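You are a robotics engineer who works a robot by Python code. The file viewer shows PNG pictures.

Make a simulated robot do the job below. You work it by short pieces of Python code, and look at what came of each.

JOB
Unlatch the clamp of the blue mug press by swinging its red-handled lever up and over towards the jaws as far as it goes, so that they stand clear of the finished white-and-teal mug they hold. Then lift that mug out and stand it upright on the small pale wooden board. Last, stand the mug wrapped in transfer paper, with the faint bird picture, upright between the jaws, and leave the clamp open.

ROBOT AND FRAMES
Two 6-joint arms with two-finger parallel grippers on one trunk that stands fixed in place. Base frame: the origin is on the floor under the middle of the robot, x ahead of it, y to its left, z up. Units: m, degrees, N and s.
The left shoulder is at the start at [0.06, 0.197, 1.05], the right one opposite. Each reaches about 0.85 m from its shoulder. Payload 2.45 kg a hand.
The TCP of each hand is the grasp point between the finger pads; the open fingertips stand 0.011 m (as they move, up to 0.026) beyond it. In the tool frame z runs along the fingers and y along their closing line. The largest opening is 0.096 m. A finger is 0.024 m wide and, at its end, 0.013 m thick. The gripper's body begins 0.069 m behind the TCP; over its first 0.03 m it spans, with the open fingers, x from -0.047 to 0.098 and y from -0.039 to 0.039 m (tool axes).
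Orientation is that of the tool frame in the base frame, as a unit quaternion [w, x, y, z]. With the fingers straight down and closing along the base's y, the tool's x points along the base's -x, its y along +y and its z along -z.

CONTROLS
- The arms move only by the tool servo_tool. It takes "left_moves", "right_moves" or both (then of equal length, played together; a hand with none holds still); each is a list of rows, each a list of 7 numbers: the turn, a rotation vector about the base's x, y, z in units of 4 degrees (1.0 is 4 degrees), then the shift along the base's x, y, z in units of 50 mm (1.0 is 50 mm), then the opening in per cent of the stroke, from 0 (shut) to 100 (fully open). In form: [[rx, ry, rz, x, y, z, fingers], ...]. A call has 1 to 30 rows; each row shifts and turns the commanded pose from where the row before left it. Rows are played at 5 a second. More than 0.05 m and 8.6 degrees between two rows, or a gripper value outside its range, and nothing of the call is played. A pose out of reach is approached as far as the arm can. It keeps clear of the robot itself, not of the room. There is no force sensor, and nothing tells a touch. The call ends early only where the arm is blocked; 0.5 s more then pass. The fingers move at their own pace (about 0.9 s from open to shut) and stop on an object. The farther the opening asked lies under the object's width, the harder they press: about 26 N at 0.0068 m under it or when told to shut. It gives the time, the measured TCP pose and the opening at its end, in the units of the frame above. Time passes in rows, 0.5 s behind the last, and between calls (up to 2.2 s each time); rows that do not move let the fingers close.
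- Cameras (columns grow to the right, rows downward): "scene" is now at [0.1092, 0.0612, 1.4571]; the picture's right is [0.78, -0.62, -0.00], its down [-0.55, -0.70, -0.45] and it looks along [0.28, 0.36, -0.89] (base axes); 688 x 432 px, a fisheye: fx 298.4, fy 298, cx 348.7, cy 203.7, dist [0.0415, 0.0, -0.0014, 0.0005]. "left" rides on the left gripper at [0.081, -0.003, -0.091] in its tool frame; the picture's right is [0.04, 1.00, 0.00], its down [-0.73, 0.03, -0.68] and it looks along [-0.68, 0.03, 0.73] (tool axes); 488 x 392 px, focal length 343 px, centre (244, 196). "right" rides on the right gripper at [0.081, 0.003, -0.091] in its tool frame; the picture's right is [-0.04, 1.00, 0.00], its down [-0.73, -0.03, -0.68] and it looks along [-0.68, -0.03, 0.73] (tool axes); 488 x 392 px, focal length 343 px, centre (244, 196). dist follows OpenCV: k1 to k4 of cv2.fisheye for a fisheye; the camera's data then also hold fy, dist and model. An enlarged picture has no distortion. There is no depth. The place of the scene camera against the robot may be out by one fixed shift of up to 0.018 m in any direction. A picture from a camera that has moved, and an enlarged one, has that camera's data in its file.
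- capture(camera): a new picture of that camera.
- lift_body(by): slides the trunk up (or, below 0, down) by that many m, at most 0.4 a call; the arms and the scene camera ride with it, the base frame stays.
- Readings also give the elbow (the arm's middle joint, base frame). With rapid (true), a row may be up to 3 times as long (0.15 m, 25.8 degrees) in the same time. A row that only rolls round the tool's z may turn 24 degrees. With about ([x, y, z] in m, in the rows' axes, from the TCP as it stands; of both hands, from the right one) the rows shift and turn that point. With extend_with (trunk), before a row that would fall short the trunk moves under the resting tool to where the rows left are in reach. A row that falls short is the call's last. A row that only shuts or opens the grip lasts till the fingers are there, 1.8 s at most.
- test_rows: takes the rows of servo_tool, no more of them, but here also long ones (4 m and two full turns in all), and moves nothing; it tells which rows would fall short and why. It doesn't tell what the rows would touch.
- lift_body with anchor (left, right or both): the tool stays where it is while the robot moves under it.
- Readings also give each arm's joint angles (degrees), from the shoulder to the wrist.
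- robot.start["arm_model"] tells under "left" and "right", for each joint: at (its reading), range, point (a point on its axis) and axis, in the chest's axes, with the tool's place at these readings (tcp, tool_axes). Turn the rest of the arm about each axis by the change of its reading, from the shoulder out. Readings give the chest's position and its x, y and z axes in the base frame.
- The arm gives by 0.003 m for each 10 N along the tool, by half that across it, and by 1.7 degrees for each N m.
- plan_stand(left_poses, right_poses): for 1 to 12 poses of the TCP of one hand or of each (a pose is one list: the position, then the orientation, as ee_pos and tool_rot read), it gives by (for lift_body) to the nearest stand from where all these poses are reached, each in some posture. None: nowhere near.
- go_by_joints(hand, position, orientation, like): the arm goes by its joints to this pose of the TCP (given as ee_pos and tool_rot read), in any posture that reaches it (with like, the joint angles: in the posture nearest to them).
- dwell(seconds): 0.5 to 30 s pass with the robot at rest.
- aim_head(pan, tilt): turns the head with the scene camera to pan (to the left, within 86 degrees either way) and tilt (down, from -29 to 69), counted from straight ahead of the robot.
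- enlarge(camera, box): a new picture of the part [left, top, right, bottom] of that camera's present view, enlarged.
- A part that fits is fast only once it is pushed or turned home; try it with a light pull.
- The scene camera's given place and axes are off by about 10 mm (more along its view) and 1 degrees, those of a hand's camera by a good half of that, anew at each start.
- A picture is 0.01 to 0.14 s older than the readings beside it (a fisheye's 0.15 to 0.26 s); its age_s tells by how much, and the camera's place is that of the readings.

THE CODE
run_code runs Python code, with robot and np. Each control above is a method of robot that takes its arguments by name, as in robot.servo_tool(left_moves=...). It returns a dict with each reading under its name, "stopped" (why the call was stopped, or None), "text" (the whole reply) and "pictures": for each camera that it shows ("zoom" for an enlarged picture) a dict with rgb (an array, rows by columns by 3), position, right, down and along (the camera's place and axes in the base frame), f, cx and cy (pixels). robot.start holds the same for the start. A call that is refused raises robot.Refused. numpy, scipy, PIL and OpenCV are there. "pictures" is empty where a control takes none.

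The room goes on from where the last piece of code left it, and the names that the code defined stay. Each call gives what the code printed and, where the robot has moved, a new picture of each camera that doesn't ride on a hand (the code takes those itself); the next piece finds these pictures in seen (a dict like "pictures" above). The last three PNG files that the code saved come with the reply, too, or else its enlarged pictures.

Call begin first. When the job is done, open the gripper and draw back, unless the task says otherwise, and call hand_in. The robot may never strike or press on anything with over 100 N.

Request:
begin()

```text
The code runs in /workdir/runs/start0.
clock: 0.0
left_ee_pos: [0.3563, 0.3805, 1.284]
left_tool_rot: [0.0, 0.0, 1.0, 0.0]
left_gripper_width: 0.096
left_joint angles: [3.1, 3.9, 0.0, 59.2, -22.0, 114.1, -12.6]
left_elbow: [0.1164, 0.3165, 1.3576]
right_ee_pos: [0.4281, -0.2915, 1.2334]
right_tool_rot: [0.001, 0.0, 1.0, 0.0]
right_gripper_width: 0.096
right_joint angles: [-8.0, 11.1, 0.0, 66.9, -20.5, 104.0, 3.4]
right_elbow: [0.1578, -0.2942, 1.3571]
trunk travel left (down, up): [-0.525, 0.065]
chest position: [0.0006, 0.0008, 1.0488]
chest axes: [[1.0, -0.0002, -0.0004], [0.0002, 1.0, 0.0], [0.0004, 0.0, 1.0]]
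head pan, tilt: [51.6, 63.0]
at 0 s; pictures: scene
```

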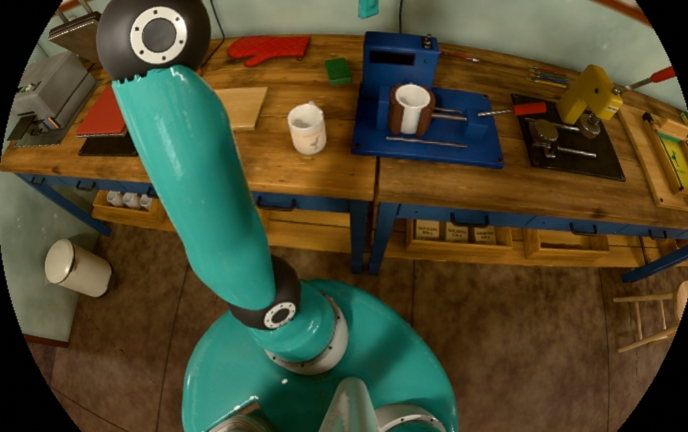

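```python
import json
from PIL import Image
print({k:(v if k not in('pictures','text') else None) for k,v in robot.start.items()})
p=robot.start['pictures']['scene']; print({k:v for k,v in p.items() if k!='rgb'})
z=robot.enlarge(camera='scene',box=[330,15,570,185]); print({k:v for k,v in z['pictures']['zoom'].items() if k!='rgb'}); Image.fromarray(z['pictures']['zoom']['rgb']).save('z1.png')
for c in ['left','right']:
    r=robot.capture(camera=c); Image.fromarray(r['pictures'][c]['rgb']).save(c+'.png'); print({k:v for k,v in r['pictures'][c].items() if k!='rgb'})
```

```text
{'stopped': None, 'text': None, 'clock': 0.0, 'left_ee_pos': [0.3563, 0.3805, 1.284], 'left_tool_rot': [0.0, 0.0, 1.0, 0.0], 'left_gripper_width': 0.096, 'left_joint angles': [3.1, 3.9, 0.0, 59.2, -22.0, 114.1, -12.6], 'left_elbow': [0.1164, 0.3165, 1.3576], 'right_ee_pos': [0.4281, -0.2915, 1.2334], 'right_tool_rot': [0.001, 0.0, 1.0, 0.0], 'right_gripper_width': 0.096, 'right_joint angles': [-8.0, 11.1, 0.0, 66.9, -20.5, 104.0, 3.4], 'right_elbow': [0.1578, -0.2942, 1.3571], 'trunk travel left (down, up)': [-0.525, 0.065], 'chest position': [0.0006, 0.0008, 1.0488], 'chest axes': [[1.0, -0.0002, -0.0004], [0.0002, 1.0, 0.0], [0.0004, 0.0, 1.0]], 'head pan, tilt': [51.6, 63.0], 'pictures': None, 'arm_model': {'left': {'at': [3.07, 3.94, 0.0, 59.18, -21.99, 114.08, -12.64], 'range': [[-129.0, 129.0], [-84.0, 118.0], [0.0, 0.0], [2.0, 147.0], [-164.0, 164.0], [-115.0, 115.0], [-172.0, 172.0]], 'point': [[0.0596, 0.143, -0.147], [0.0595, 0.1972, 0.0015], [0.0664, 0.2319, 0.0955], [0.1178, 0.3138, 0.3119], [0.183, 0.3421, 0.3793], [0.3557, 0.3809, 0.4585], [0.3558, 0.3808, 0.3885]], 'axis': [[-0.0004, 0.3429, 0.9394], [-0.0534, 0.938, -0.3424], [0.0, 0.0, 0.0], [-0.0534, 0.938, -0.3424], [-0.8905, -0.1999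, -0.4087], [-0.2187, 0.9758, -0.0008], [-0.001, 0.0006, 1.0]], 'slides': [False, False, False, False, False, False, False], 'tcp': [0.3559, 0.3807, 0.2369], 'tool_axes': [[-1.0, 0.0002, -0.001], [0.0002, 1.0, -0.0006], [0.001, -0.0006, -1.0]]}, 'right': {'at': [-8.02, 11.14, 0.0, 66.87, -20.48, 103.99, 3.37], 'range': [[-129.0, 129.0], [-84.0, 118.0], [0.0, 0.0], [2.0, 147.0], [-164.0, 164.0], [-115.0, 115.0], [-172.0, 172.0]], 'point': [[0.0596, -0.143, -0.147], [0.0595, -0.1972, 0.0015], [0.0787, -0.2285, 0.095], [0.158, -0.2944, 0.3084], [0.239, -0.3021, 0.3628], [0.4269, -0.2911, 0.4098], [0.4269, -0.291, 0.3398]], 'axis': [[0.0004, 0.3429, -0.9394], [-0.1397, 0.9302, 0.3395], [0.0, 0.0, 0.0], [-0.1397, 0.9302, 0.3395], [0.9685, 0.057, 0.2423], [-0.0588, 0.9983, 0.0], [0.0006, 0.0, -1.0]], 'slides': [False, False, False, False, False, False, False], 'tcp': [0.427, -0.291, 0.1882], 'tool_axes': [[-1.0, -0.0001, -0.0006], [-0.0001, 1.0, 0.0], [0.0006, 0.0, -1.0]]}}}
{'position': array([0.1092, 0.0612, 1.4571]), 'right': array([ 7.833e-01, -6.216e-01, -3.000e-04]), 'down': array([-0.5541, -0.698 , -0.4536]), 'along': array([ 0.2817,  0.3555, -0.8912]), 'f': 298.4, 'cx': 348.7, 'cy': 203.7, 'fy': 298.0, 'dist': array([ 0.0415,  0.    , -0.0014,  0.0005]), 'model': 'fisheye', 'age_s': 0.25}
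{'position': array([0.1092, 0.0612, 1.4571]), 'right': array([ 7.833e-01, -6.216e-01, -3.000e-04]), 'down': array([-0.5541, -0.698 , -0.4536]), 'along': array([ 0.2817,  0.3555, -0.8912]), 'f': 617.2, 'cx': 43.7, 'cy': 638.3, 'age_s': 0.25}
{'position': array([0.2757, 0.3772, 1.3737]), 'right': array([-4.110e-02,  9.991e-01, -8.000e-04]), 'down': array([0.7336, 0.0308, 0.6789]), 'along': array([ 0.6783,  0.0273, -0.7342]), 'f': 343.0, 'cx': 244.0, 'cy': 196.0, 'age_s': 0.049}
{'position': array([ 0.3473, -0.2888,  1.3257]), 'right': array([ 4.060e-02,  9.992e-01, -3.000e-04]), 'down': array([ 0.7335, -0.0296,  0.679 ]), 'along': array([ 0.6784, -0.0278, -0.7341]), 'f': 343.0, 'cx': 244.0, 'cy': 196.0, 'age_s': 0.052}
at 0 s; pictures: z1.png, left.png, right.png
```

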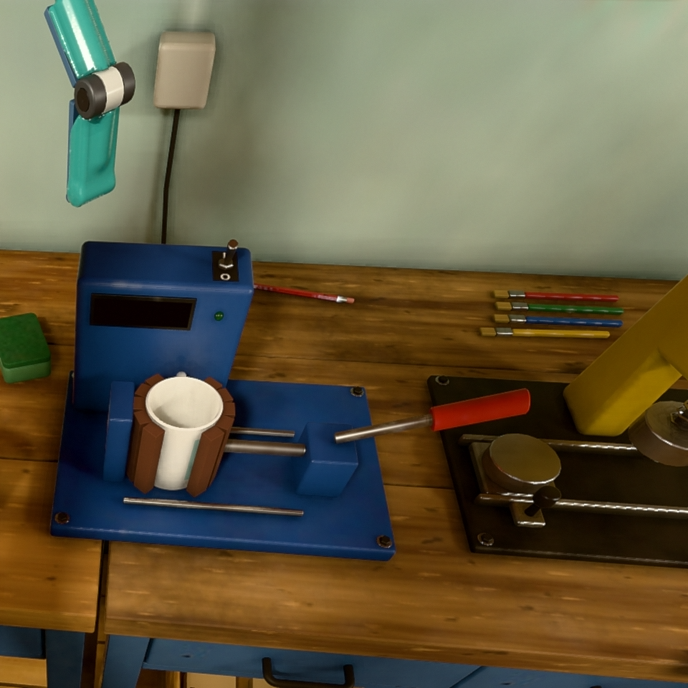

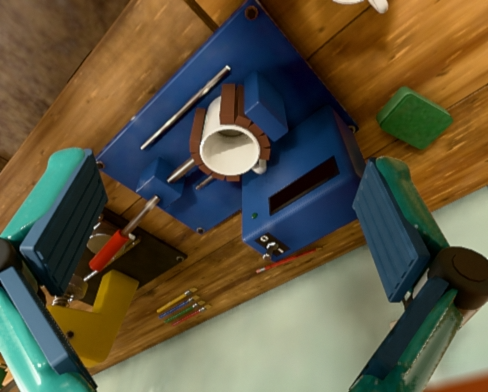

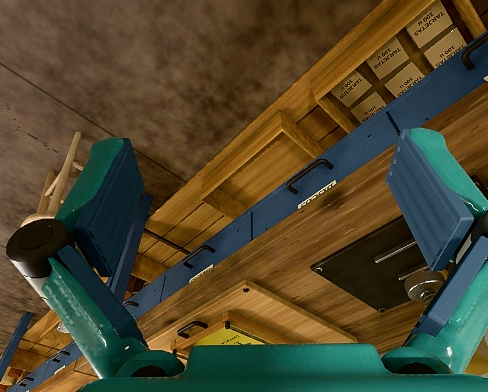

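```python
import cv2
from scipy.spatial.transform import Rotation as R
P={}
def save(p,name):
    P[name]=p; Image.fromarray(p['rgb']).save(name+'.png'); return p
def zoom(cam,box,name):
    return save(robot.enlarge(camera=cam,box=box)['pictures']['zoom'],name)
def cap(cam,name):
    return save(robot.capture(camera=cam)['pictures'][cam],name)
def ray(p,u,v):
    if isinstance(p,str): p=P[p]
    if p.get('model')=='fisheye':
        K=np.array([[p['f'],0,p['cx']],[0,p['fy'],p['cy']],[0,0,1]])
        x,y=cv2.fisheye.undistortPoints(np.array([[[u,v]]],float),K,np.array(p['dist']))[0,0]
    else:
        x=(u-p['cx'])/p['f'];y=(v-p['cy'])/p['f']
    d=x*np.array(p['right'])+y*np.array(p['down'])+np.array(p['along'])
    return np.array(p['position']),d/np.linalg.norm(d)
def tri(*obs):
    A=np.zeros((3,3));b=np.zeros(3);rs=[]
    for o in obs:
        c,d=ray(*o);M=np.eye(3)-np.outer(d,d);A+=M;b+=M@c;rs.append((c,M))
    x=np.linalg.solve(A,b)
    return x.round(4),[round(float(np.linalg.norm(M@(x-c))),4) for c,M in rs]
def onz(p,u,v,z):
    c,d=ray(p,u,v);return (c+d*(z-c[2])/d[2]).round(4)
def proj(p,X):
    if isinstance(p,str): p=P[p]
    X=np.array(X)-p['position'];x,y,z=X@p['right'],X@p['down'],X@p['along']
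    return np.array([p['cx']+p['f']*x/z,p['cy']+p['f']*y/z])
zoom('scene',[380,60,560,160],'s1');zoom('left',[80,50,320,290],'l1');zoom('scene',[200,50,370,180],'s2')
for k in P: print(k,P[k]['rgb'].shape,P[k]['f'])
```

```text
s1 (688, 688, 3) 856.5
l1 (392, 488, 3) 560.3
s2 (688, 688, 3) 1032.8
at 0 s; pictures: s1.png, l1.png, s2.png
```

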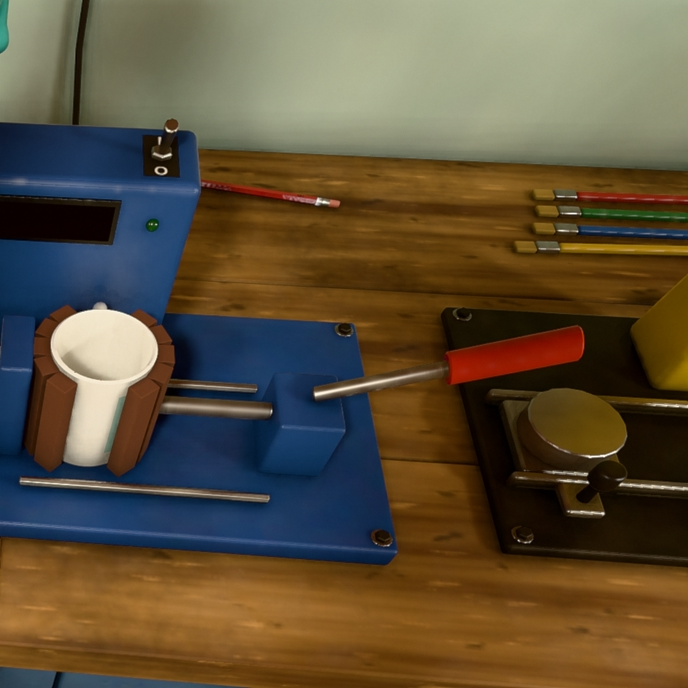

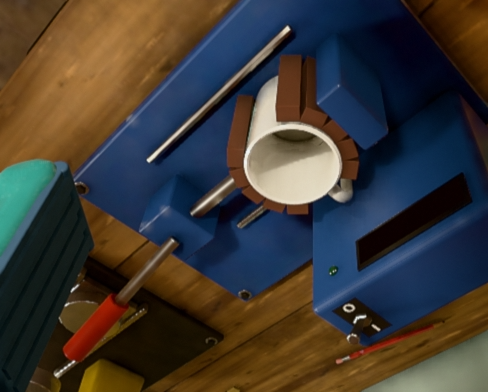

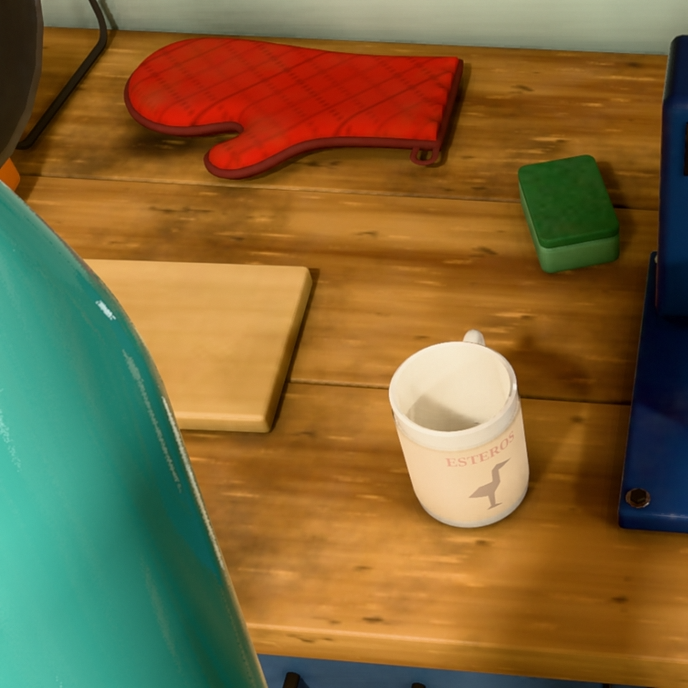

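```python
for n,a,b in [('led',(152,225),(333,271)),('lev0',(316,394),(175,242)),('h0',(448,368),(119,302)),('h1',(582,342),(72,355)),('rodR',(268,498),(149,160)),('rodL',(21,482),(290,29)),('boltBR',(344,329),(245,295)),('boltFR',(381,538),(81,188)),('rim',(105,345),(293,163)),('sw',(171,125),(353,339))]:
    print(n,tri(('s1',*a),('l1',*b)))
```

```text
led (array([0.6139, 0.4057, 1.0438]), [0.0024, 0.0024])
lev0 (array([0.664 , 0.2518, 0.9635]), [0.001, 0.001])
h0 (array([0.7183, 0.1945, 0.9991]), [0.0001, 0.0001])
h1 (array([0.772 , 0.1428, 1.0284]), [0.001, 0.001])
rodR (array([0.6043, 0.2237, 0.9099]), [0.0001, 0.0001])
rodL (array([0.4682, 0.3633, 0.9007]), [0.0018, 0.0018])
boltBR (array([0.8089, 0.3096, 0.9058]), [0.0005, 0.0005])
boltFR (array([0.6482, 0.1439, 0.9039]), [0.0005, 0.0005])
rim (array([0.5408, 0.3692, 0.9967]), [0.0002, 0.0002])
sw (array([0.6252, 0.4205, 1.1055]), [0.0024, 0.0024])
at 0 s; pictures: none, as the robot has not moved
```

```python
S=dict(robot.start)
def upd(r):
    for k,v in r.items():
        if k not in('pictures','text'): S[k]=v
    return r
def q2R(q): return R.from_quat([q[1],q[2],q[3],q[0]])
def R2q(r): x=r.as_quat(); return [x[3],x[0],x[1],x[2]]
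DOWN=q2R([0,0,1,0])
def Rz(a): return R.from_euler('z',a,degrees=True)
def pose(h): return np.array(S[h+'_ee_pos']),q2R(S[h+'_tool_rot'])
CMD={h:pose(h) for h in('left','right')}
G={'left':100,'right':100}
def mkrows(h,wps,v=0.03,w=6,g=None,start=None):
    p0,r0=start or CMD[h];rows=[]
    g=G[h] if g is None else g
    for p1,r1 in wps:
        p1=np.array(p1,float);r1=r0 if r1 is None else r1
        dp=p1-p0;rv=(r1*r0.inv()).as_rotvec(degrees=True)
        n=max(1,int(np.ceil(max(np.linalg.norm(dp)/v,np.linalg.norm(rv)/w)-1e-6)))
        rows+=[[*map(float,rv/n/4),*map(float,dp/n/0.05),float(g)] for _ in range(n)]
        p0,r0=p1,r1
    return rows,(p0,r0)
def show(h):
    p,r=pose(h);print(h,'pos',p,'err',(p-CMD[h][0]).round(4),'rot err',(r*CMD[h][1].inv()).as_rotvec(degrees=True).round(2),'w',S[h+'_gripper_width'],'j',S[h+'_joint angles'],'elbow',S[h+'_elbow'],'chest z',S['chest position'][2])
def move(h,wps,v=0.03,w=6,g=None,quiet=False):
    rows,end=mkrows(h,wps,v,w,g)
    if g is not None:G[h]=g
    for i in range(0,len(rows),30):
        r=upd(robot.servo_tool(**{h+'_moves':rows[i:i+30]}))
        if r['stopped']:
            print('STOPPED',r['stopped'],r['text']);CMD[h]=pose(h);show(h);return False
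    CMD[h]=end
    if not quiet: show(h)
    return True
def grip(h,g,n=1):
    G[h]=g;r=upd(robot.servo_tool(**{h+'_moves':[[0,0,0,0,0,0,g]]*n}));show(h);return r
def test(h,wps,v=0.05,w=8.5):
    rows,_=mkrows(h,wps,v,w);print(len(rows),robot.test_rows(**{h+'_moves':rows})['text'])
wp=[([0.42,0.25,1.17],Rz(45)*DOWN)]
test('left',wp)
```

```text
6 every row is in reach
at 0 s; pictures: scene
```

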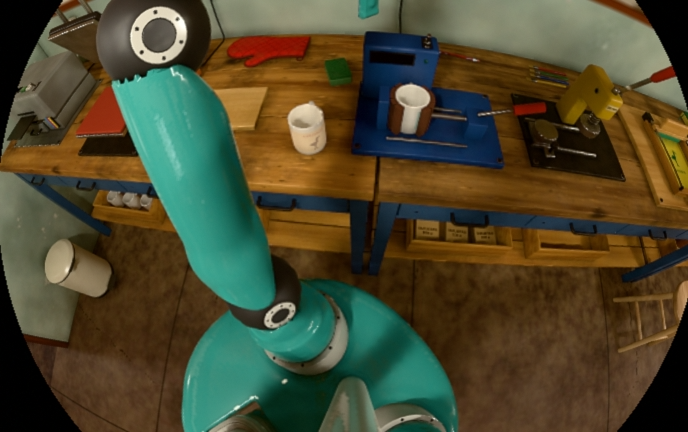

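```python
move('left',wp)
cap('left','l2');zoom('left',[144,60,344,220],'l2z')
```

```text
left pos [0.4193 0.2499 1.1689] err [-0.0007 -0.0001 -0.0011] rot err [ 0.09 -0.21  0.39] w 0.096 j [-10.9, 7.2, 0.0, 87.4, -19.8, 89.1, 57.1] elbow [0.1366, 0.2952, 1.3625] chest z 1.0488
at 2 s; pictures: scene, l2.png, l2z.png
```

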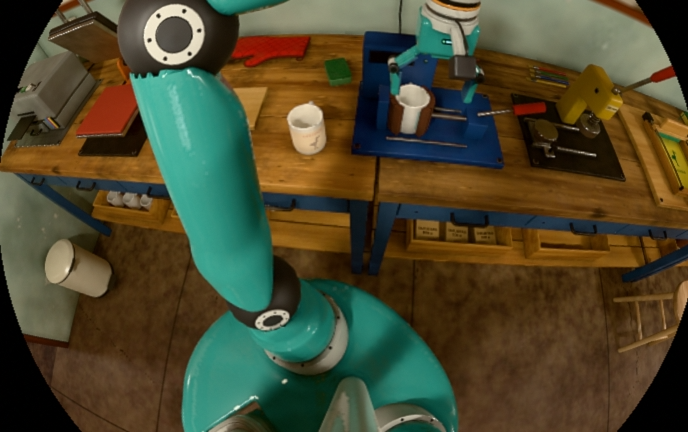

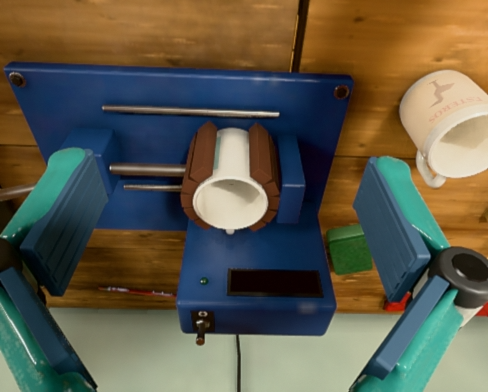

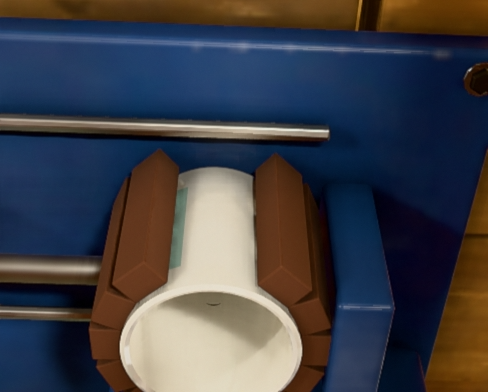

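```python
zoom('left',[150,110,320,250],'l2y')
move('left',[([0.59,0.13,1.13],Rz(45)*DOWN)])
cap('left','l3');zoom('left',[100,90,380,310],'l3z')
```

```text
left pos [0.5892 0.1298 1.1298] err [-0.0008 -0.0002 -0.0002] rot err [ 0.09 -0.21  0.28] w 0.096 j [-17.6, 48.5, 0.0, 35.2, -19.7, 101.7, 59.6] elbow [0.3227, 0.1822, 1.262] chest z 1.0488
at 5 s; pictures: scene, l2y.png, l3.png, l3z.png
```

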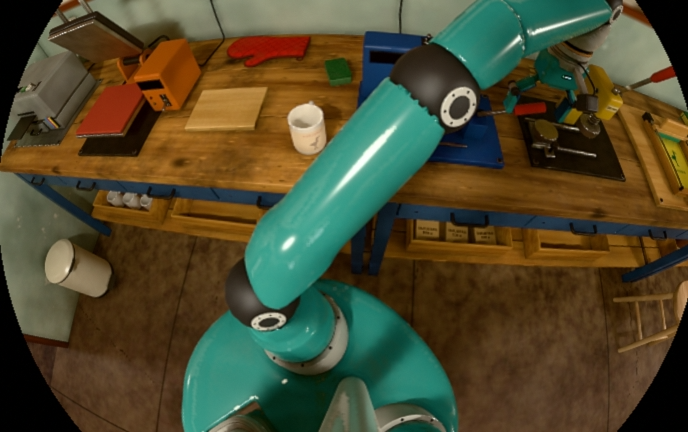

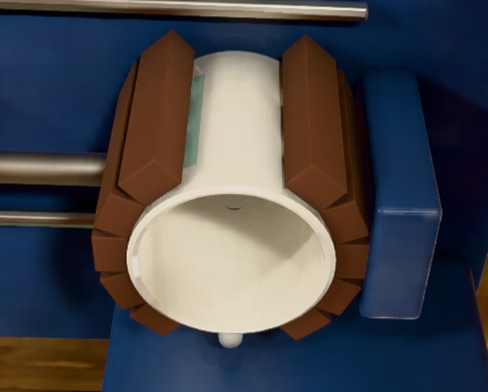

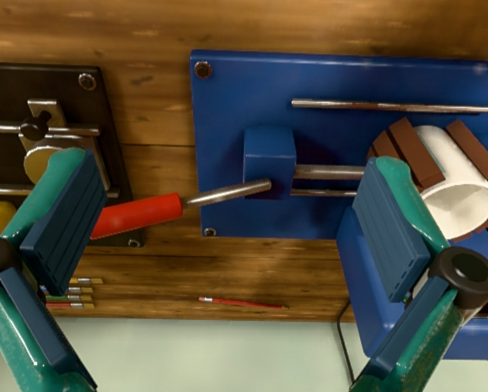

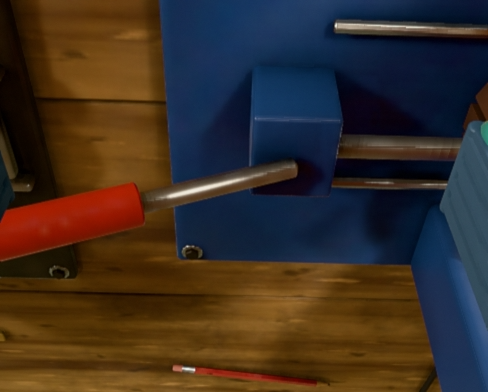

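```python
move('left',[([0.62,0.07,1.13],Rz(45)*DOWN)])
cap('left','l4');zoom('left',[110,100,390,320],'l4z')
```

```text
left pos [0.5991 0.11   1.1303] err [-0.0209  0.04    0.0003] rot err [ 0.09 -0.21  0.28] w 0.096 j [-19.1, 57.7, 0.0, 18.0, -20.3, 109.7, 58.3] elbow [0.3478, 0.1557, 1.2229] chest z 1.0488
at 6 s; pictures: scene, l4.png, l4z.png
```

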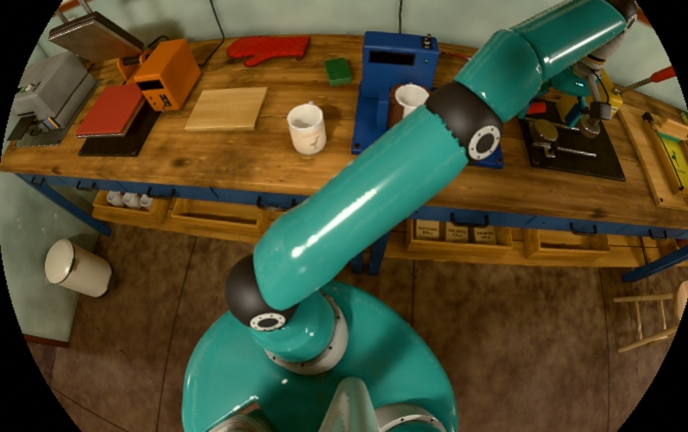

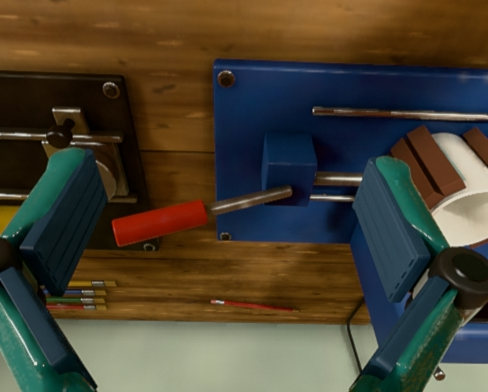

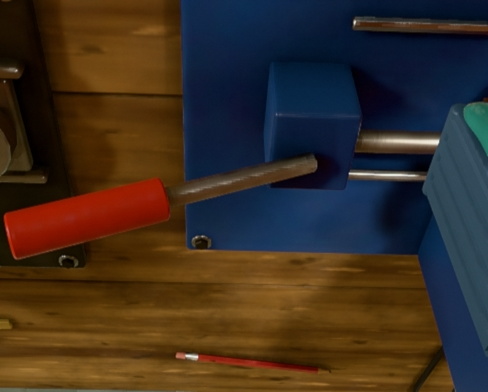

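```python
CMD['left']=pose('left')
print('lev0',tri(('l1',175,242),('l3z',295,169),('l4z',315,163)))
print('h0',tri(('l1',119,302),('l3z',141,204),('l4z',166,199)))
print('h1',tri(('l1',72,355),('l4z',9,236)))
print('boltFR',tri(('l1',81,188),('l2',16,78),('l3',203,70),('l4',226,78)))
print('boltBR',tri(('l1',245,295),('l3z',192,252),('l4z',202,242)))
print('boltFL',tri(('l2',341,92),('s2',638,497)))
print('rodR',tri(('l1',149,160),('l2',103,109),('l3z',336,27),('l4z',354,24)))
print('rodL',tri(('l1',290,29),('l2z',328,134)))
print('led',tri(('l1',333,271),('l2',204,281)))
print('rim',tri(('l1',293,163),('l2y',231,260)))
for z in(0.95,0.955,0.96): print(z,[onz('l3z',*a,z) for a in[(253,119),(341,121),(330,196),(250,194)]],[onz('l4z',*a,z) for a in[(274,114),(360,116),(347,189),(266,187)]])
print(robot.servo_tool(left_moves=[[0,0,0,0,0,0,100]])['text'])
```

```text
lev0 (array([0.6665, 0.2517, 0.9637]), [0.0011, 0.0004, 0.0008])
h0 (array([0.7248, 0.1928, 0.9959]), [0.002, 0.0007, 0.0014])
h1 (array([0.7789, 0.1399, 1.0239]), [0.0014, 0.0014])
boltFR (array([0.6532, 0.142 , 0.9007]), [0.0024, 0.0016, 0.0011, 0.001])
boltBR (array([0.8182, 0.309 , 0.8997]), [0.0021, 0.0007, 0.0015])
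boltFL (array([0.4045, 0.4009, 0.8848]), [0.0012, 0.0012])
rodR (array([0.6095, 0.2237, 0.9088]), [0.0037, 0.0021, 0.0006, 0.0016])
rodL (array([0.4678, 0.3632, 0.9098]), [0.0015, 0.0015])
led (array([0.6208, 0.4055, 1.0425]), [0.0015, 0.0015])
rim (array([0.5454, 0.3691, 0.995 ]), [0.0026, 0.0026])
0.95 [array([0.6675, 0.2176, 0.95  ]), array([0.6321, 0.2519, 0.95  ]), array([0.6721, 0.294 , 0.95  ]), array([0.7078, 0.2589, 0.95  ])] [array([0.6684, 0.2172, 0.95  ]), array([0.6333, 0.2513, 0.95  ]), array([0.6726, 0.2944, 0.95  ]), array([0.7094, 0.2583, 0.95  ])]
0.955 [array([0.665 , 0.2148, 0.955 ]), array([0.6303, 0.2486, 0.955 ]), array([0.6695, 0.2899, 0.955 ]), array([0.7046, 0.2554, 0.955 ])] [array([0.6661, 0.2141, 0.955 ]), array([0.6316, 0.2476, 0.955 ]), array([0.6702, 0.2898, 0.955 ]), array([0.7063, 0.2544, 0.955 ])]
0.96 [array([0.6625, 0.2121, 0.96  ]), array([0.6285, 0.2452, 0.96  ]), array([0.6669, 0.2857, 0.96  ]), array([0.7014, 0.2519, 0.96  ])] [array([0.6638, 0.211 , 0.96  ]), array([0.63  , 0.2438, 0.96  ]), array([0.6679, 0.2853, 0.96  ]), array([0.7033, 0.2506, 0.96  ])]
clock: 6.5
left_ee_pos: [0.5992, 0.1102, 1.1302]
left_tool_rot: [0.002, -0.385, 0.923, 0.0]
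left_gripper_width: 0.096
left_joint angles: [-19.1, 57.7, 0.0, 18.0, -20.3, 109.7, 58.2]
left_elbow: [0.3478, 0.1557, 1.2229]
right_ee_pos: [0.4276, -0.2912, 1.2351]
right_tool_rot: [0.001, 0.0, 1.0, 0.0]
right_gripper_width: 0.096
right_joint angles: [-8.0, 11.1, 0.0, 67.0, -20.5, 103.9, 3.4]
right_elbow: [0.155, -0.2964, 1.3591]
left joints allow a turn about the tool's z of: [230.0, -110.0]
trunk travel left (down, up): [-0.525, 0.065]
chest position: [0.0006, 0.0008, 1.0488]
chest axes: [[1.0, -0.0001, -0.0005], [0.0001, 1.0, 0.0], [0.0005, 0.0, 1.0]]
head pan, tilt: [51.6, 63.0]
at 6 s; pictures: scene
```

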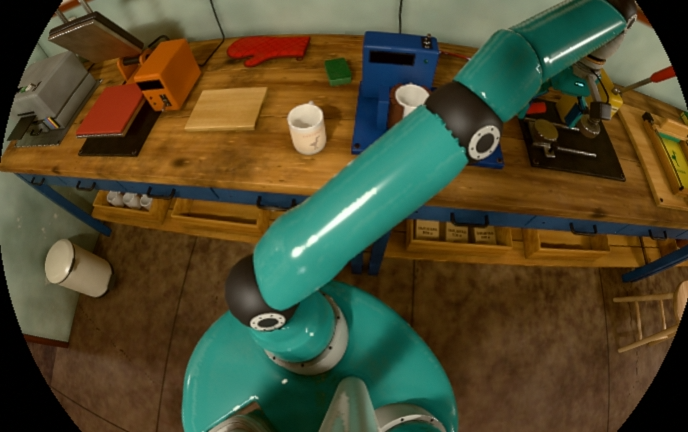

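```python
from scipy.optimize import least_squares
AM=robot.start['arm_model']
def fk(h,q,cz=None,full=False):
    m=AM[h];Rm=np.eye(3);t=np.zeros(3);pts=[]
    for i in range(7):
        p=np.array(m['point'][i]);pts.append(Rm@p+t)
        a=np.array(m['axis'][i])
        if np.linalg.norm(a)<0.5: continue
        Ri=R.from_rotvec(a/np.linalg.norm(a)*np.radians(q[i]-m['at'][i])).as_matrix()
        t=Rm@(p-Ri@p)+t;Rm=Rm@Ri
    c=np.array([0.0006,0.0008,S['chest position'][2] if cz is None else cz])
    pos=Rm@np.array(m['tcp'])+t+c;rot=R.from_matrix(Rm@np.array(m['tool_axes']).T)
    return (pos,rot,np.array(pts)+c) if full else (pos,rot)
IDX=[0,1,3,4,5,6]
def ik(h,p,r,q0,cz=None):
    rg=np.array(AM[h]['range'])[IDX]
    def f(x):
        q=np.zeros(7);q[IDX]=x;pp,rr=fk(h,q,cz)
        return np.r_[(pp-p)*100,(rr*r.inv()).as_rotvec()*20]
    s=least_squares(f,np.clip(np.array(q0,float)[IDX],rg[:,0]+.1,rg[:,1]-.1),bounds=(rg[:,0],rg[:,1]))
    q=np.zeros(7);q[IDX]=s.x;return q.round(1),round(float(np.linalg.norm(s.fun)),2)
def iks(h,p,r,cz=None,n=25):
    rg=np.array(AM[h]['range']);out=[];rng=np.random.default_rng(0)
    for _ in range(n):
        q,e=ik(h,p,r,rng.uniform(rg[:,0],rg[:,1]+1e-9),cz)
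        if e<0.1 and not any(np.abs(q-o).max()<3 for o in out): out.append(q)
    return out
print(fk('left',S['left_joint angles'])[0],S['left_ee_pos'])
A=45.3
U=np.array([np.sin(np.radians(A)),-np.cos(np.radians(A)),0]);W=np.array([np.cos(np.radians(A)),np.sin(np.radians(A)),0]);Z=np.array([0,0,1.])
H=np.array([0.6675,0.2518,0.963])
def b2(X): X=np.array(X)-[H[0],H[1],0];return np.array([X@U,X@W,X[2]]).round(4)
def B(u,w,z): return np.array([H[0],H[1],0])+u*U+w*W+z*Z
def lev(th,r=0.13,w=0):
    t=np.radians(th);x=np.cos(t)*U+np.sin(t)*Z
    return H+r*x+w*W,R.from_matrix(np.c_[x,np.cross(W,x),W])
for h in('left','right'):
    for th in(20,90,140):
        print(h,th,[(q.tolist(),fk(h,q,full=True)[2][3].round(2).tolist()) for q in iks(h,*lev(th),n=12)])
print('knob',b2(tri(('s1',607,477),('l3',35,128),('l4',60,135))[0]))
zoom('scene',[490,40,688,200],'s3')
```

```text
[0.5992172  0.11010169 1.13111585] [0.5991, 0.11, 1.1303]
left 20 [([-16.9, 73.0, 0.0, 60.3, 59.0, -79.5, 55.5], [0.38, 0.13, 1.14]), ([-16.9, 73.0, 0.0, 60.3, -121.0, 79.5, -124.5], [0.38, 0.13, 1.14])]
left 90 [([-13.9, 45.5, 0.0, 97.1, 55.5, -82.9, 134.5], [0.32, 0.21, 1.27]), ([-13.9, 45.5, 0.0, 97.1, -124.5, 82.9, -45.5], [0.32, 0.21, 1.27])]
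left 140 [([-4.6, 39.6, 0.0, 118.1, -133.8, 88.8, 19.2], [0.3, 0.26, 1.28]), ([-4.5, 39.6, 0.0, 118.1, 46.2, -88.8, -160.8], [0.3, 0.26, 1.28])]
right 20 [([-18.3, 74.5, 0.0, 57.8, -45.2, -35.6, -91.6], [0.38, -0.12, 1.14]), ([-18.3, 74.5, 0.0, 57.8, 134.8, 35.6, 88.4], [0.38, -0.12, 1.14])]
right 90 [([-32.5, 62.5, 0.0, 74.0, 160.5, 33.7, -0.7], [0.32, -0.08, 1.22])]
right 140 [([-41.6, 68.0, 0.0, 79.0, -2.8, -42.9, 117.2], [0.3, -0.03, 1.21])]
knob [ 0.2269 -0.0382  0.9351]
at 6 s; pictures: s3.png
```

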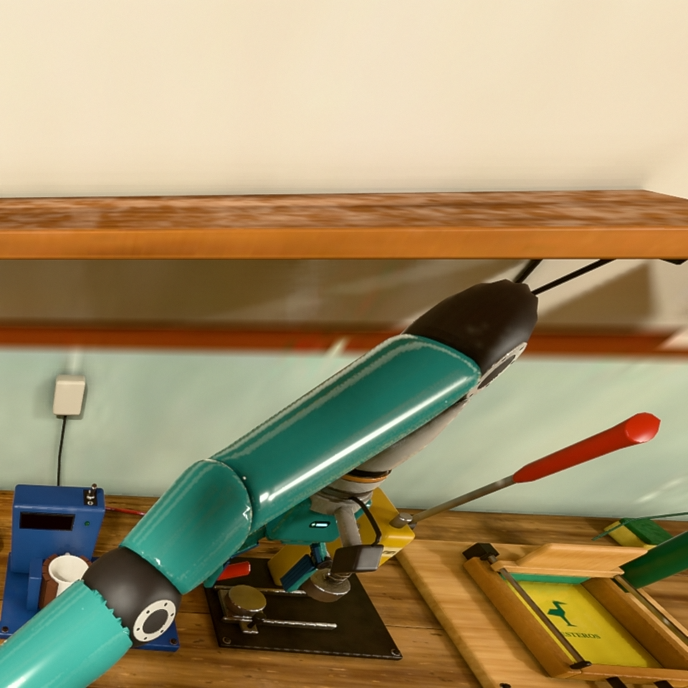

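```python
def move(h,wps,v=0.03,w=6,g=None,quiet=False):
    rows,end=mkrows(h,wps,v,w,g)
    if g is not None:G[h]=g
    for i in range(0,len(rows),30):
        r=upd(robot.servo_tool(**{h+'_moves':rows[i:i+30]}))
        txt=[l for l in r['text'].split('\n') if not any(l.startswith(k) for k in('clock','left_','right_','trunk t','chest','head','left joints','right joints'))]
        if txt: print(txt)
        if r['stopped'] or any('short' in l for l in txt):
            print('STOPPED',r['stopped']);CMD[h]=end;show(h);CMD[h]=pose(h);return False
    CMD[h]=end
    if not quiet: show(h)
    if np.linalg.norm(pose(h)[0]-end[0])>0.008: print('FAR OFF');CMD[h]=pose(h);return False
    return True
move('left',[([0.40,0.22,1.17],Rz(45.3)*DOWN)])
cap('left','l5')
zoom('scene',[490,40,688,200],'s4')
cap('right','r1')
```

```text
left pos [0.4022 0.2202 1.1705] err [0.0022 0.0002 0.0005] rot err [ 0.02  0.26 -0.12] w 0.096 j [-15.9, 5.6, 0.0, 91.2, -19.2, 89.1, 62.4] elbow [0.1279, 0.2921, 1.3675] chest z 1.0488
at 9 s; pictures: scene, l5.png, s4.png, r1.png
```

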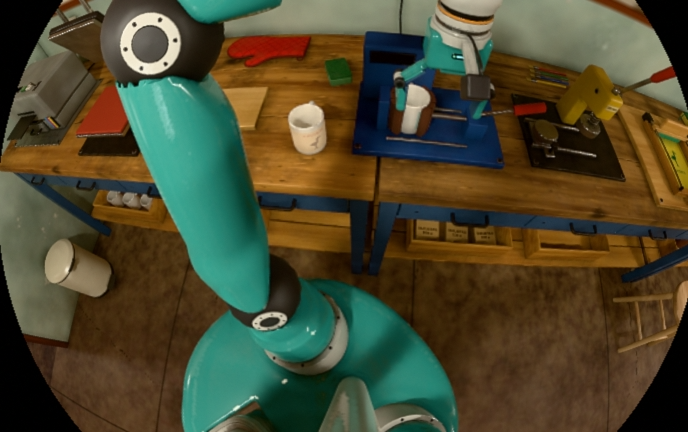

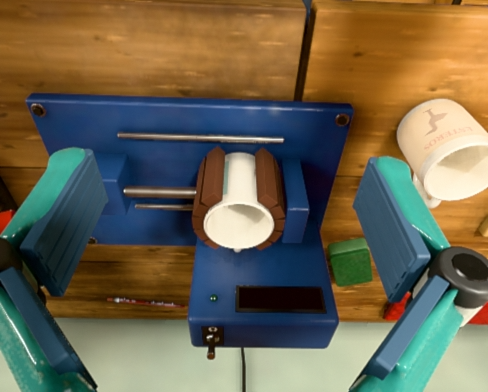

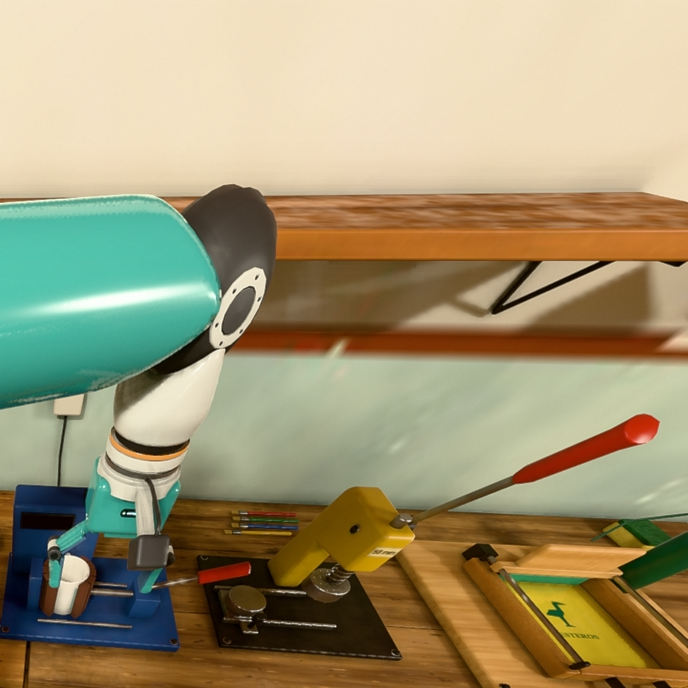

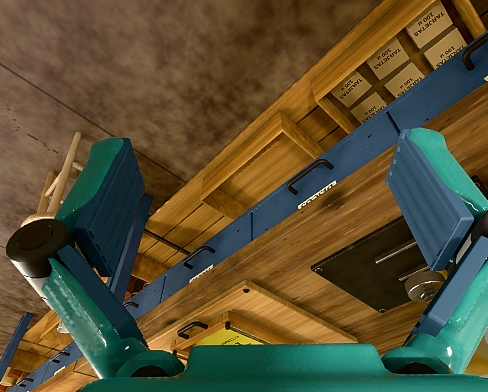

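```python
def about(ax,a): return R.from_rotvec(np.array(ax)*np.radians(a))
wp=[([0.41,-0.29,1.233],about(U,25)*Rz(45.3)*DOWN)]
print((about(U,25)*Rz(45.3)*DOWN).as_matrix()[:,2]);test('right',wp)
move('right',wp)
cap('right','r2')
```

```text
[ 0.29726745  0.30039684 -0.90630779]
7 every row is in reach
right pos [ 0.4102 -0.2888  1.236 ] err [0.0002 0.0012 0.003 ] rot err [-0.06  0.09 -0.14] w 0.096 j [3.0, -4.7, 0.0, 85.2, -0.9, 82.1, -51.3] elbow [0.0678, -0.3114, 1.3646] chest z 1.0488
at 12 s; pictures: scene, r2.png
```

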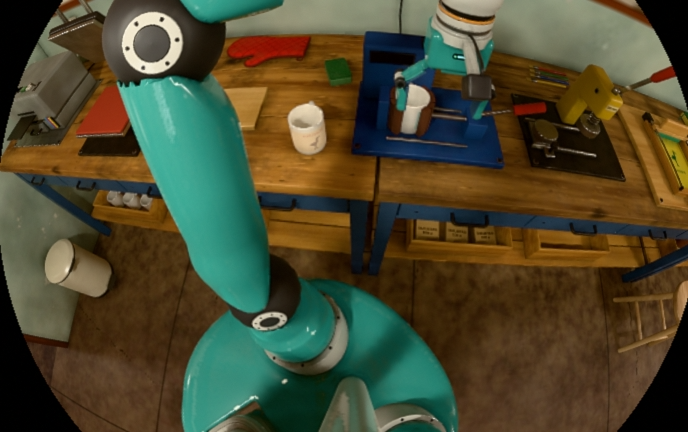

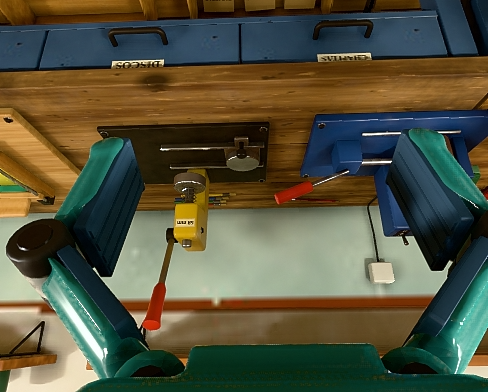

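```python
for n,a,b in[('ylev tip',(643,428),(152,324)),('ylev h0',(516,479),(160,286)),('yhub',(400,521),(171,235)),('label',(384,552),(185,222)),('h1',(249,569),(277,198)),('bracket',(493,311),(43,322))]:
    x,e=tri(('s4',*a),('r2',*b));print(n,b2(x),e)
print('bench edge',b2(onz('r2',240,63,0.88)),b2(onz('l5',400,3,0.88)),'wall',b2(onz('l5',150,318,0.88)))
q0=np.array(S['left_joint angles'])
pg=lev(20,0.13,-0.10)
for cz in(1.0488,1.10):
  for w in(-0.12,-0.08,0):
    print(cz,w,ik('left',*lev(20,0.13,w),[-16.9,73,0,60.3,-121,79.5,-124.5],cz))
for th in(20,60,90,120,150,170):
    q,e=ik('left',*lev(th,0.13,0),[-16.9,73,0,60.3,-121,79.5,-124.5+th]);f=fk('left',q,full=True);print(th,q,e,b2(f[2][3]),b2(f[2][5]))
```

```text
ylev tip [ 0.3814 -0.0438  1.2676] [0.0088, 0.0088]
ylev h0 [ 3.8320e-01 -9.0000e-04  1.1938e+00] [0.0055, 0.0055]
yhub [0.3895 0.0763 1.074 ] [0.0102, 0.0102]
label [0.3425 0.0028 1.0663] [0.0085, 0.0085]
h1 [ 0.1486 -0.0084  1.0216] [0.0073, 0.0073]
bracket [1.3213 1.311  1.1235] [0.0888, 0.0888]
bench edge [ 0.2094 -0.2541  0.88  ] [-0.3223 -0.2061  0.88  ] wall [0.0194 0.4417 0.88  ]
1.0488 -0.12 (array([ -28.2,   69.8,    0. ,   76.3, -112.9,   91.9, -116.4]), 0.0)
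1.0488 -0.08 (array([ -24.2,   70.2,    0. ,   72.4, -116.1,   88.3, -118.6]), 0.0)
1.0488 0 (array([ -16.9,   73. ,    0. ,   60.3, -121. ,   79.5, -124.5]), 0.0)
1.1 -0.12 (array([ -26.5,   76. ,    0. ,   73.9, -114.2,   92.6, -112.5]), 0.0)
1.1 -0.08 (array([ -22.5,   76.3,    0. ,   70. , -117.6,   89.1, -114.9]), 0.0)
1.1 0 (array([ -15.2,   79. ,    0. ,   57.4, -122.8,   80.2, -121.1]), 0.0)
20 [ -16.9   73.     0.    60.3 -121.    79.5 -124.5] 0.0 [-0.121  -0.2917  1.1434] [ 0.1223 -0.2218  1.0072]
60 [ -16.7   56.4    0.    80.5 -121.6   81.2  -81.3] 0.0 [-0.1715 -0.2838  1.226 ] [ 0.0652 -0.2221  1.0751]
90 [ -13.9   45.5    0.    97.1 -124.5   82.9  -45.5] 0.0 [-0.2206 -0.2768  1.2687] [-1.0000e-04 -2.2140e-01  1.0929e+00]
120 [  -8.9   39.5    0.   111.4 -129.6   85.7   -7.1] 0.0 [-0.2574 -0.2659  1.2846] [-0.0648 -0.2219  1.0758]
150 [  -2.4   41.     0.   120.3 -135.9   90.8   32.3] 0.0 [-0.2674 -0.2433  1.2694] [-0.1125 -0.2218  1.0282]
170 [   1.5   46.2    0.   121.7 -139.3   95.    57.5] 0.0 [-0.259  -0.2235  1.2416] [-0.1279 -0.2213  0.9858]
at 12 s; pictures: none, as the robot has not moved
```

```python
def onw(p,u,v,w):
    c,d=ray(p,u,v);cb=b2(c);return (c+d*(w-cb[1])/(d@W)).round(4)
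sb=onw('s4',400,194,0.44);print('shelf back',b2(sb),'front',b2(onz('s4',400,231,sb[2])),b2(onz('s4',290,231,sb[2])))
def jpath(h,q1,n=14):
    q0=np.array(S[h+'_joint angles']);out=[]
    for t in np.linspace(0,1,n+1)[1:]:
        p,r,pts=fk(h,q0+(np.array(q1)-q0)*t,full=True);out.append((p,r))
        print(round(t,2),'tcp',b2(p).round(3),'cam',b2(p+r.apply([0.1,0,-0.09])).round(3),'wrist',b2(pts[5]).round(3))
    return out
p1,r1=lev(20,0.13,-0.10);p1=p1+0.06*Z
q1,e=ik('left',p1,r1,[-24,70,0,72,-116,88,-118]);print(q1,e)
wp=jpath('left',q1);wp[-1]=(p1,r1)
rows,_=mkrows('left',wp,0.04,8);print(len(rows))
print(robot.test_rows(left_moves=rows[:30])['text'])
```

```text
shelf back [0.2554 0.44   1.3616] front [0.1497 0.1945 1.3616] [0.0179 0.1808 1.3616]
[ -28.2   63.6    0.    75.  -112.9   88.9 -123.3] 0.0
0.07 tcp [-0.159 -0.189  1.16 ] cam [-0.178 -0.293  1.243] wrist [-0.139 -0.208  1.38 ]
0.14 tcp [-0.15  -0.169  1.148] cam [-0.187 -0.27   1.229] wrist [-0.112 -0.208  1.363]
0.21 tcp [-0.139 -0.15   1.138] cam [-0.191 -0.242  1.222] wrist [-0.085 -0.21   1.344]
0.29 tcp [-0.126 -0.132  1.13 ] cam [-0.187 -0.212  1.22 ] wrist [-0.059 -0.213  1.325]
0.36 tcp [-0.111 -0.115  1.123] cam [-0.174 -0.181  1.223] wrist [-0.034 -0.218  1.304]
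0.43 tcp [-0.094 -0.1    1.118] cam [-0.15  -0.153  1.228] wrist [-0.011 -0.224  1.282]
0.5 tcp [-0.074 -0.088  1.112] cam [-0.116 -0.13   1.233] wrist [ 0.012 -0.232  1.258]
0.57 tcp [-0.051 -0.079  1.108] cam [-0.073 -0.114  1.236] wrist [ 0.033 -0.241  1.234]
0.64 tcp [-0.026 -0.073  1.103] cam [-0.023 -0.107  1.234] wrist [ 0.052 -0.252  1.208]
0.71 tcp [ 1.000e-03 -7.000e-02  1.098e+00] cam [ 0.031 -0.109  1.224] wrist [ 0.07  -0.264  1.182]
0.79 tcp [ 0.03  -0.071  1.093] cam [ 0.084 -0.12   1.206] wrist [ 0.086 -0.277  1.154]
0.86 tcp [ 0.06  -0.077  1.086] cam [ 0.135 -0.138  1.179] wrist [ 0.1   -0.291  1.126]
0.93 tcp [ 0.091 -0.086  1.078] cam [ 0.18  -0.162  1.144] wrist [ 0.112 -0.306  1.097]
1.0 tcp [ 0.122 -0.1    1.067] cam [ 0.216 -0.19   1.102] wrist [ 0.122 -0.322  1.068]
42
every row is in reach
at 12 s; pictures: scene
```

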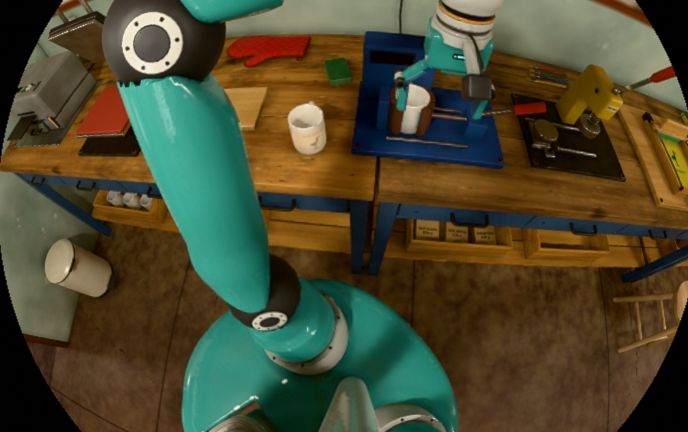

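```python
move('left',wp,0.04,8,g=55)
move('left',[lev(20,0.13,-0.07)])
cap('left','l6');zoom('right',[230,100,430,260],'r3')
```

```text
left pos [0.6853 0.0925 1.0673] err [ 0.0013 -0.0023 -0.0002] rot err [ 0.18  0.45 -0.29] w 0.0527 j [-28.3, 63.5, 0.0, 74.7, -112.9, 88.6, -124.1] elbow [0.3359, 0.0944, 1.2118] chest z 1.0488
left pos [0.7061 0.1132 1.0083] err [ 0.001  -0.0029  0.0008] rot err [ 0.14  0.38 -0.22] w 0.0527 j [-23.3, 70.0, 0.0, 71.2, -116.9, 87.0, -119.8] elbow [0.3565, 0.1023, 1.168] chest z 1.0488
at 22 s; pictures: scene, l6.png, r3.png
```

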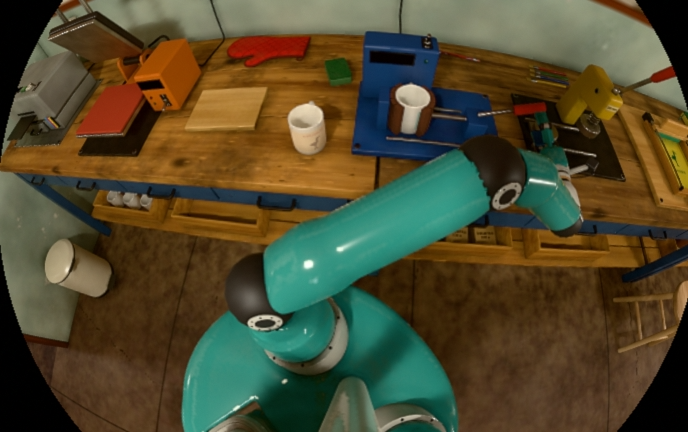

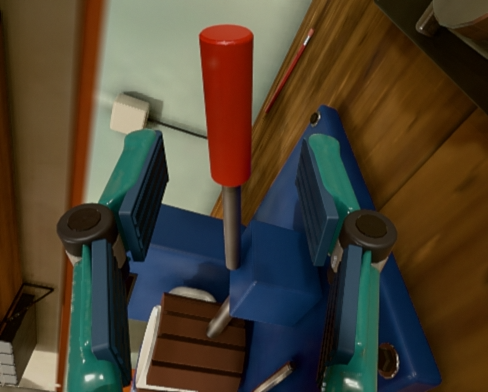

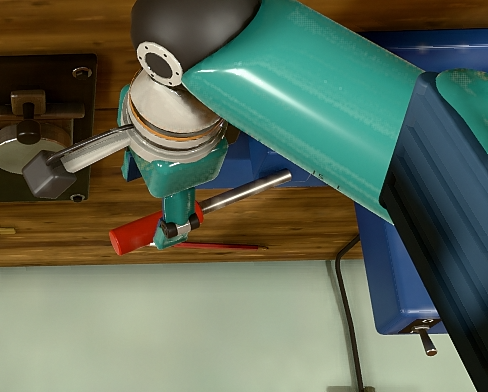

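```python
for n,obs in[('lev0',[('l1',175,242),('l3z',295,169),('l4z',315,163),('l6',233,265)]),('h0',[('l3z',141,204),('l4z',166,199),('l6',231,180)]),('h1',[('l1',72,355),('l4z',9,236),('l6',226,35)])]:
    x,e=tri(*obs);print(n,b2(x),e)
a=onw('l6',199,36,0);b=onw('l6',254,36,0);print('dia',np.linalg.norm(a-b))
print([proj('l6',H+r*(np.cos(np.radians(20))*U+np.sin(np.radians(20))*Z)) for r in(0,0.089,0.17)])
```

```text
lev0 [-0.0015 -0.0032  0.966 ] [0.0017, 0.0012, 0.0021, 0.0026]
h0 [ 0.0806 -0.0077  1.0008] [0.0015, 0.0026, 0.0039]
h1 [ 0.1528 -0.005   1.0279] [0.0019, 0.0037, 0.0024]
dia 0.024464259645450074
[array([238.48286905, 258.0067078 ]), array([242.10525693, 165.46392494]), array([247.9764108 ,  15.47089952])]
at 22 s; pictures: none, as the robot has not moved
```

```python
OBS={'boltFR':[('l1',81,188),('l2',16,78),('l3',203,70),('l4',226,78),('l5',37,109)],
'boltBR':[('l1',245,295),('l3z',192,252),('l4z',202,242),('l6',315,118)],
'boltFL':[('l2',341,92),('l5',342,120)],
'rodR':[('l1',149,160),('l2',103,109),('l3z',336,27),('l4z',354,24),('l5',118,135),('l6',290,367)],
'rodL':[('l1',290,29),('l2z',328,134),('l5',284,140)],
'led':[('l1',333,271),('l2',204,281),('l5',213,298)],
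'lev0':[('l1',175,242),('l3z',295,169),('l4z',315,163),('l6',233,265)],
'h0':[('l1',119,302),('l3z',141,204),('l4z',166,199),('l6',231,178)],
'h1':[('l1',72,355),('l4z',9,236),('l6',226,35)],
'eraser':[('l1',338,362),('l3z',173,369),('l4z',176,356),('l6',311,31),('l2',100,288)],
'sw':[('l1',353,339),('l2',200,341),('l5',211,356),('l4',439,375)]}
def corr(p,c):
    if isinstance(p,str): p=P[p]
    M=np.c_[p['right'],p['down'],p['along']];q=dict(p)
    q['position']=np.array(p['position'])+M@c[:3];M2=M@R.from_rotvec(c[3:]).as_matrix()
    q['right'],q['down'],q['along']=M2.T;return q
camT={'position':np.array([0.081,-0.003,-0.091]),'right':None}
pl,rl=pose('left');p6=P['l6']
camT={'position':rl.inv().apply(p6['position']-pl),'right':rl.inv().apply(p6['right']),'down':rl.inv().apply(p6['down']),'along':rl.inv().apply(p6['along']),'f':343.,'cx':244.,'cy':196.}
print(camT)
def ba():
    names=list(OBS);x0=np.r_[np.zeros(6),np.concatenate([tri(*OBS[n])[0] for n in names])]
    def f(x):
        c=x[:6];res=[c[:3]/0.004,c[3:]/0.008]
        for i,n in enumerate(names):
            for k,u,v in OBS[n]:
                res.append((proj(corr(k,c),x[6+3*i:9+3*i])-[u,v])*343/P[k]['f']/1.2)
        return np.concatenate(res)
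    s=least_squares(f,x0,loss='soft_l1');print('rms',np.sqrt(np.mean(s.fun[6:]**2)),'c',s.x[:3].round(4),np.degrees(s.x[3:6]).round(2))
    for i,n in enumerate(names): print(n,b2(s.x[6+3*i:9+3*i]))
    return s.x[:6]
CL=ba()
print(proj(corr(camT,CL),[0,0,0]),proj(corr(camT,CL),[0.012,0.0264,0.02]),proj(corr(camT,CL),[0.012,-0.0264,0.02]))
```

```text
{'position': array([ 0.07996415, -0.00379291, -0.08936693]), 'right': array([0.04134745, 0.99904459, 0.00240748]), 'down': array([-0.73331603,  0.03214099, -0.67904633]), 'along': array([-0.67848992,  0.0263267 ,  0.73411108]), 'f': 343.0, 'cx': 244.0, 'cy': 196.0}
rms 0.44250524303546657 c [ 0.0051 -0.0042  0.0007] [-0.44 -0.07  0.29]
boltFR [ 0.0619 -0.0889  0.9008]
boltBR [0.0633 0.1478 0.9003]
boltFL [-0.2891 -0.0909  0.9105]
rodR [-0.0261 -0.0606  0.9076]
rodL [-0.2251 -0.0589  0.9072]
led [-0.1442  0.0799  1.0402]
lev0 [-5.200e-03  5.000e-04  9.609e-01]
h0 [ 7.810e-02 -8.000e-04  9.932e-01]
h1 [ 0.1536 -0.0018  1.0231]
eraser [0.0902 0.3558 0.8852]
sw [-0.1439  0.103   1.0989]
[231.71899678 200.08866392] [305.22773769 140.88087807] [161.09484356 136.38839553]
at 22 s; pictures: none, as the robot has not moved
```

```python
RAW={k:P[k] for k in P}
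for k in list(P):
    if k.startswith('l'): P[k]=corr(RAW[k],CL)
def save(p,name):
    RAW[name]=p;P[name]=corr(p,CL) if name.startswith('l') else p; Image.fromarray(p['rgb']).save(name+'.png'); return P[name]
for z in(0.95,0.955): print(z,[b2(onz('l3z',*a,z)) for a in[(253,119),(341,121),(330,196),(250,194)]])
print('rim',b2(tri(('l1',293,163),('l2y',231,260))[0]))
HG=B(-0.004,0,0.961)
def lev(th,r=0.13,w=0):
    t=np.radians(th);x=np.cos(t)*U+np.sin(t)*Z
    return HG+r*x+w*W,R.from_matrix(np.c_[x,np.cross(W,x),W])
move('left',[lev(21.4,0.13,-0.06),lev(21.4,0.13,0.002)],v=0.02)
cap('left','l7');zoom('right',[230,100,430,260],'r3')
```

```text
0.95 [array([ 0.0192, -0.0265,  0.95  ]), array([-0.0298, -0.0266,  0.95  ]), array([-0.0308,  0.0314,  0.95  ]), array([0.0191, 0.0313, 0.95  ])]
0.955 [array([ 0.0194, -0.0302,  0.955 ]), array([-0.0287, -0.0303,  0.955 ]), array([-0.0297,  0.0266,  0.955 ]), array([0.0193, 0.0264, 0.955 ])]
rim [-1.729e-01  7.000e-04  9.913e-01]
left pos [0.7549 0.1691 1.0087] err [ 0.0028 -0.0018  0.0003] rot err [ 0.21  0.24 -0.21] w 0.0527 j [-16.6, 71.9, 0.0, 61.7, -121.3, 79.4, -123.1] elbow [0.3733, 0.1323, 1.1488] chest z 1.0488
at 24 s; pictures: scene, l7.png, r3.png
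```

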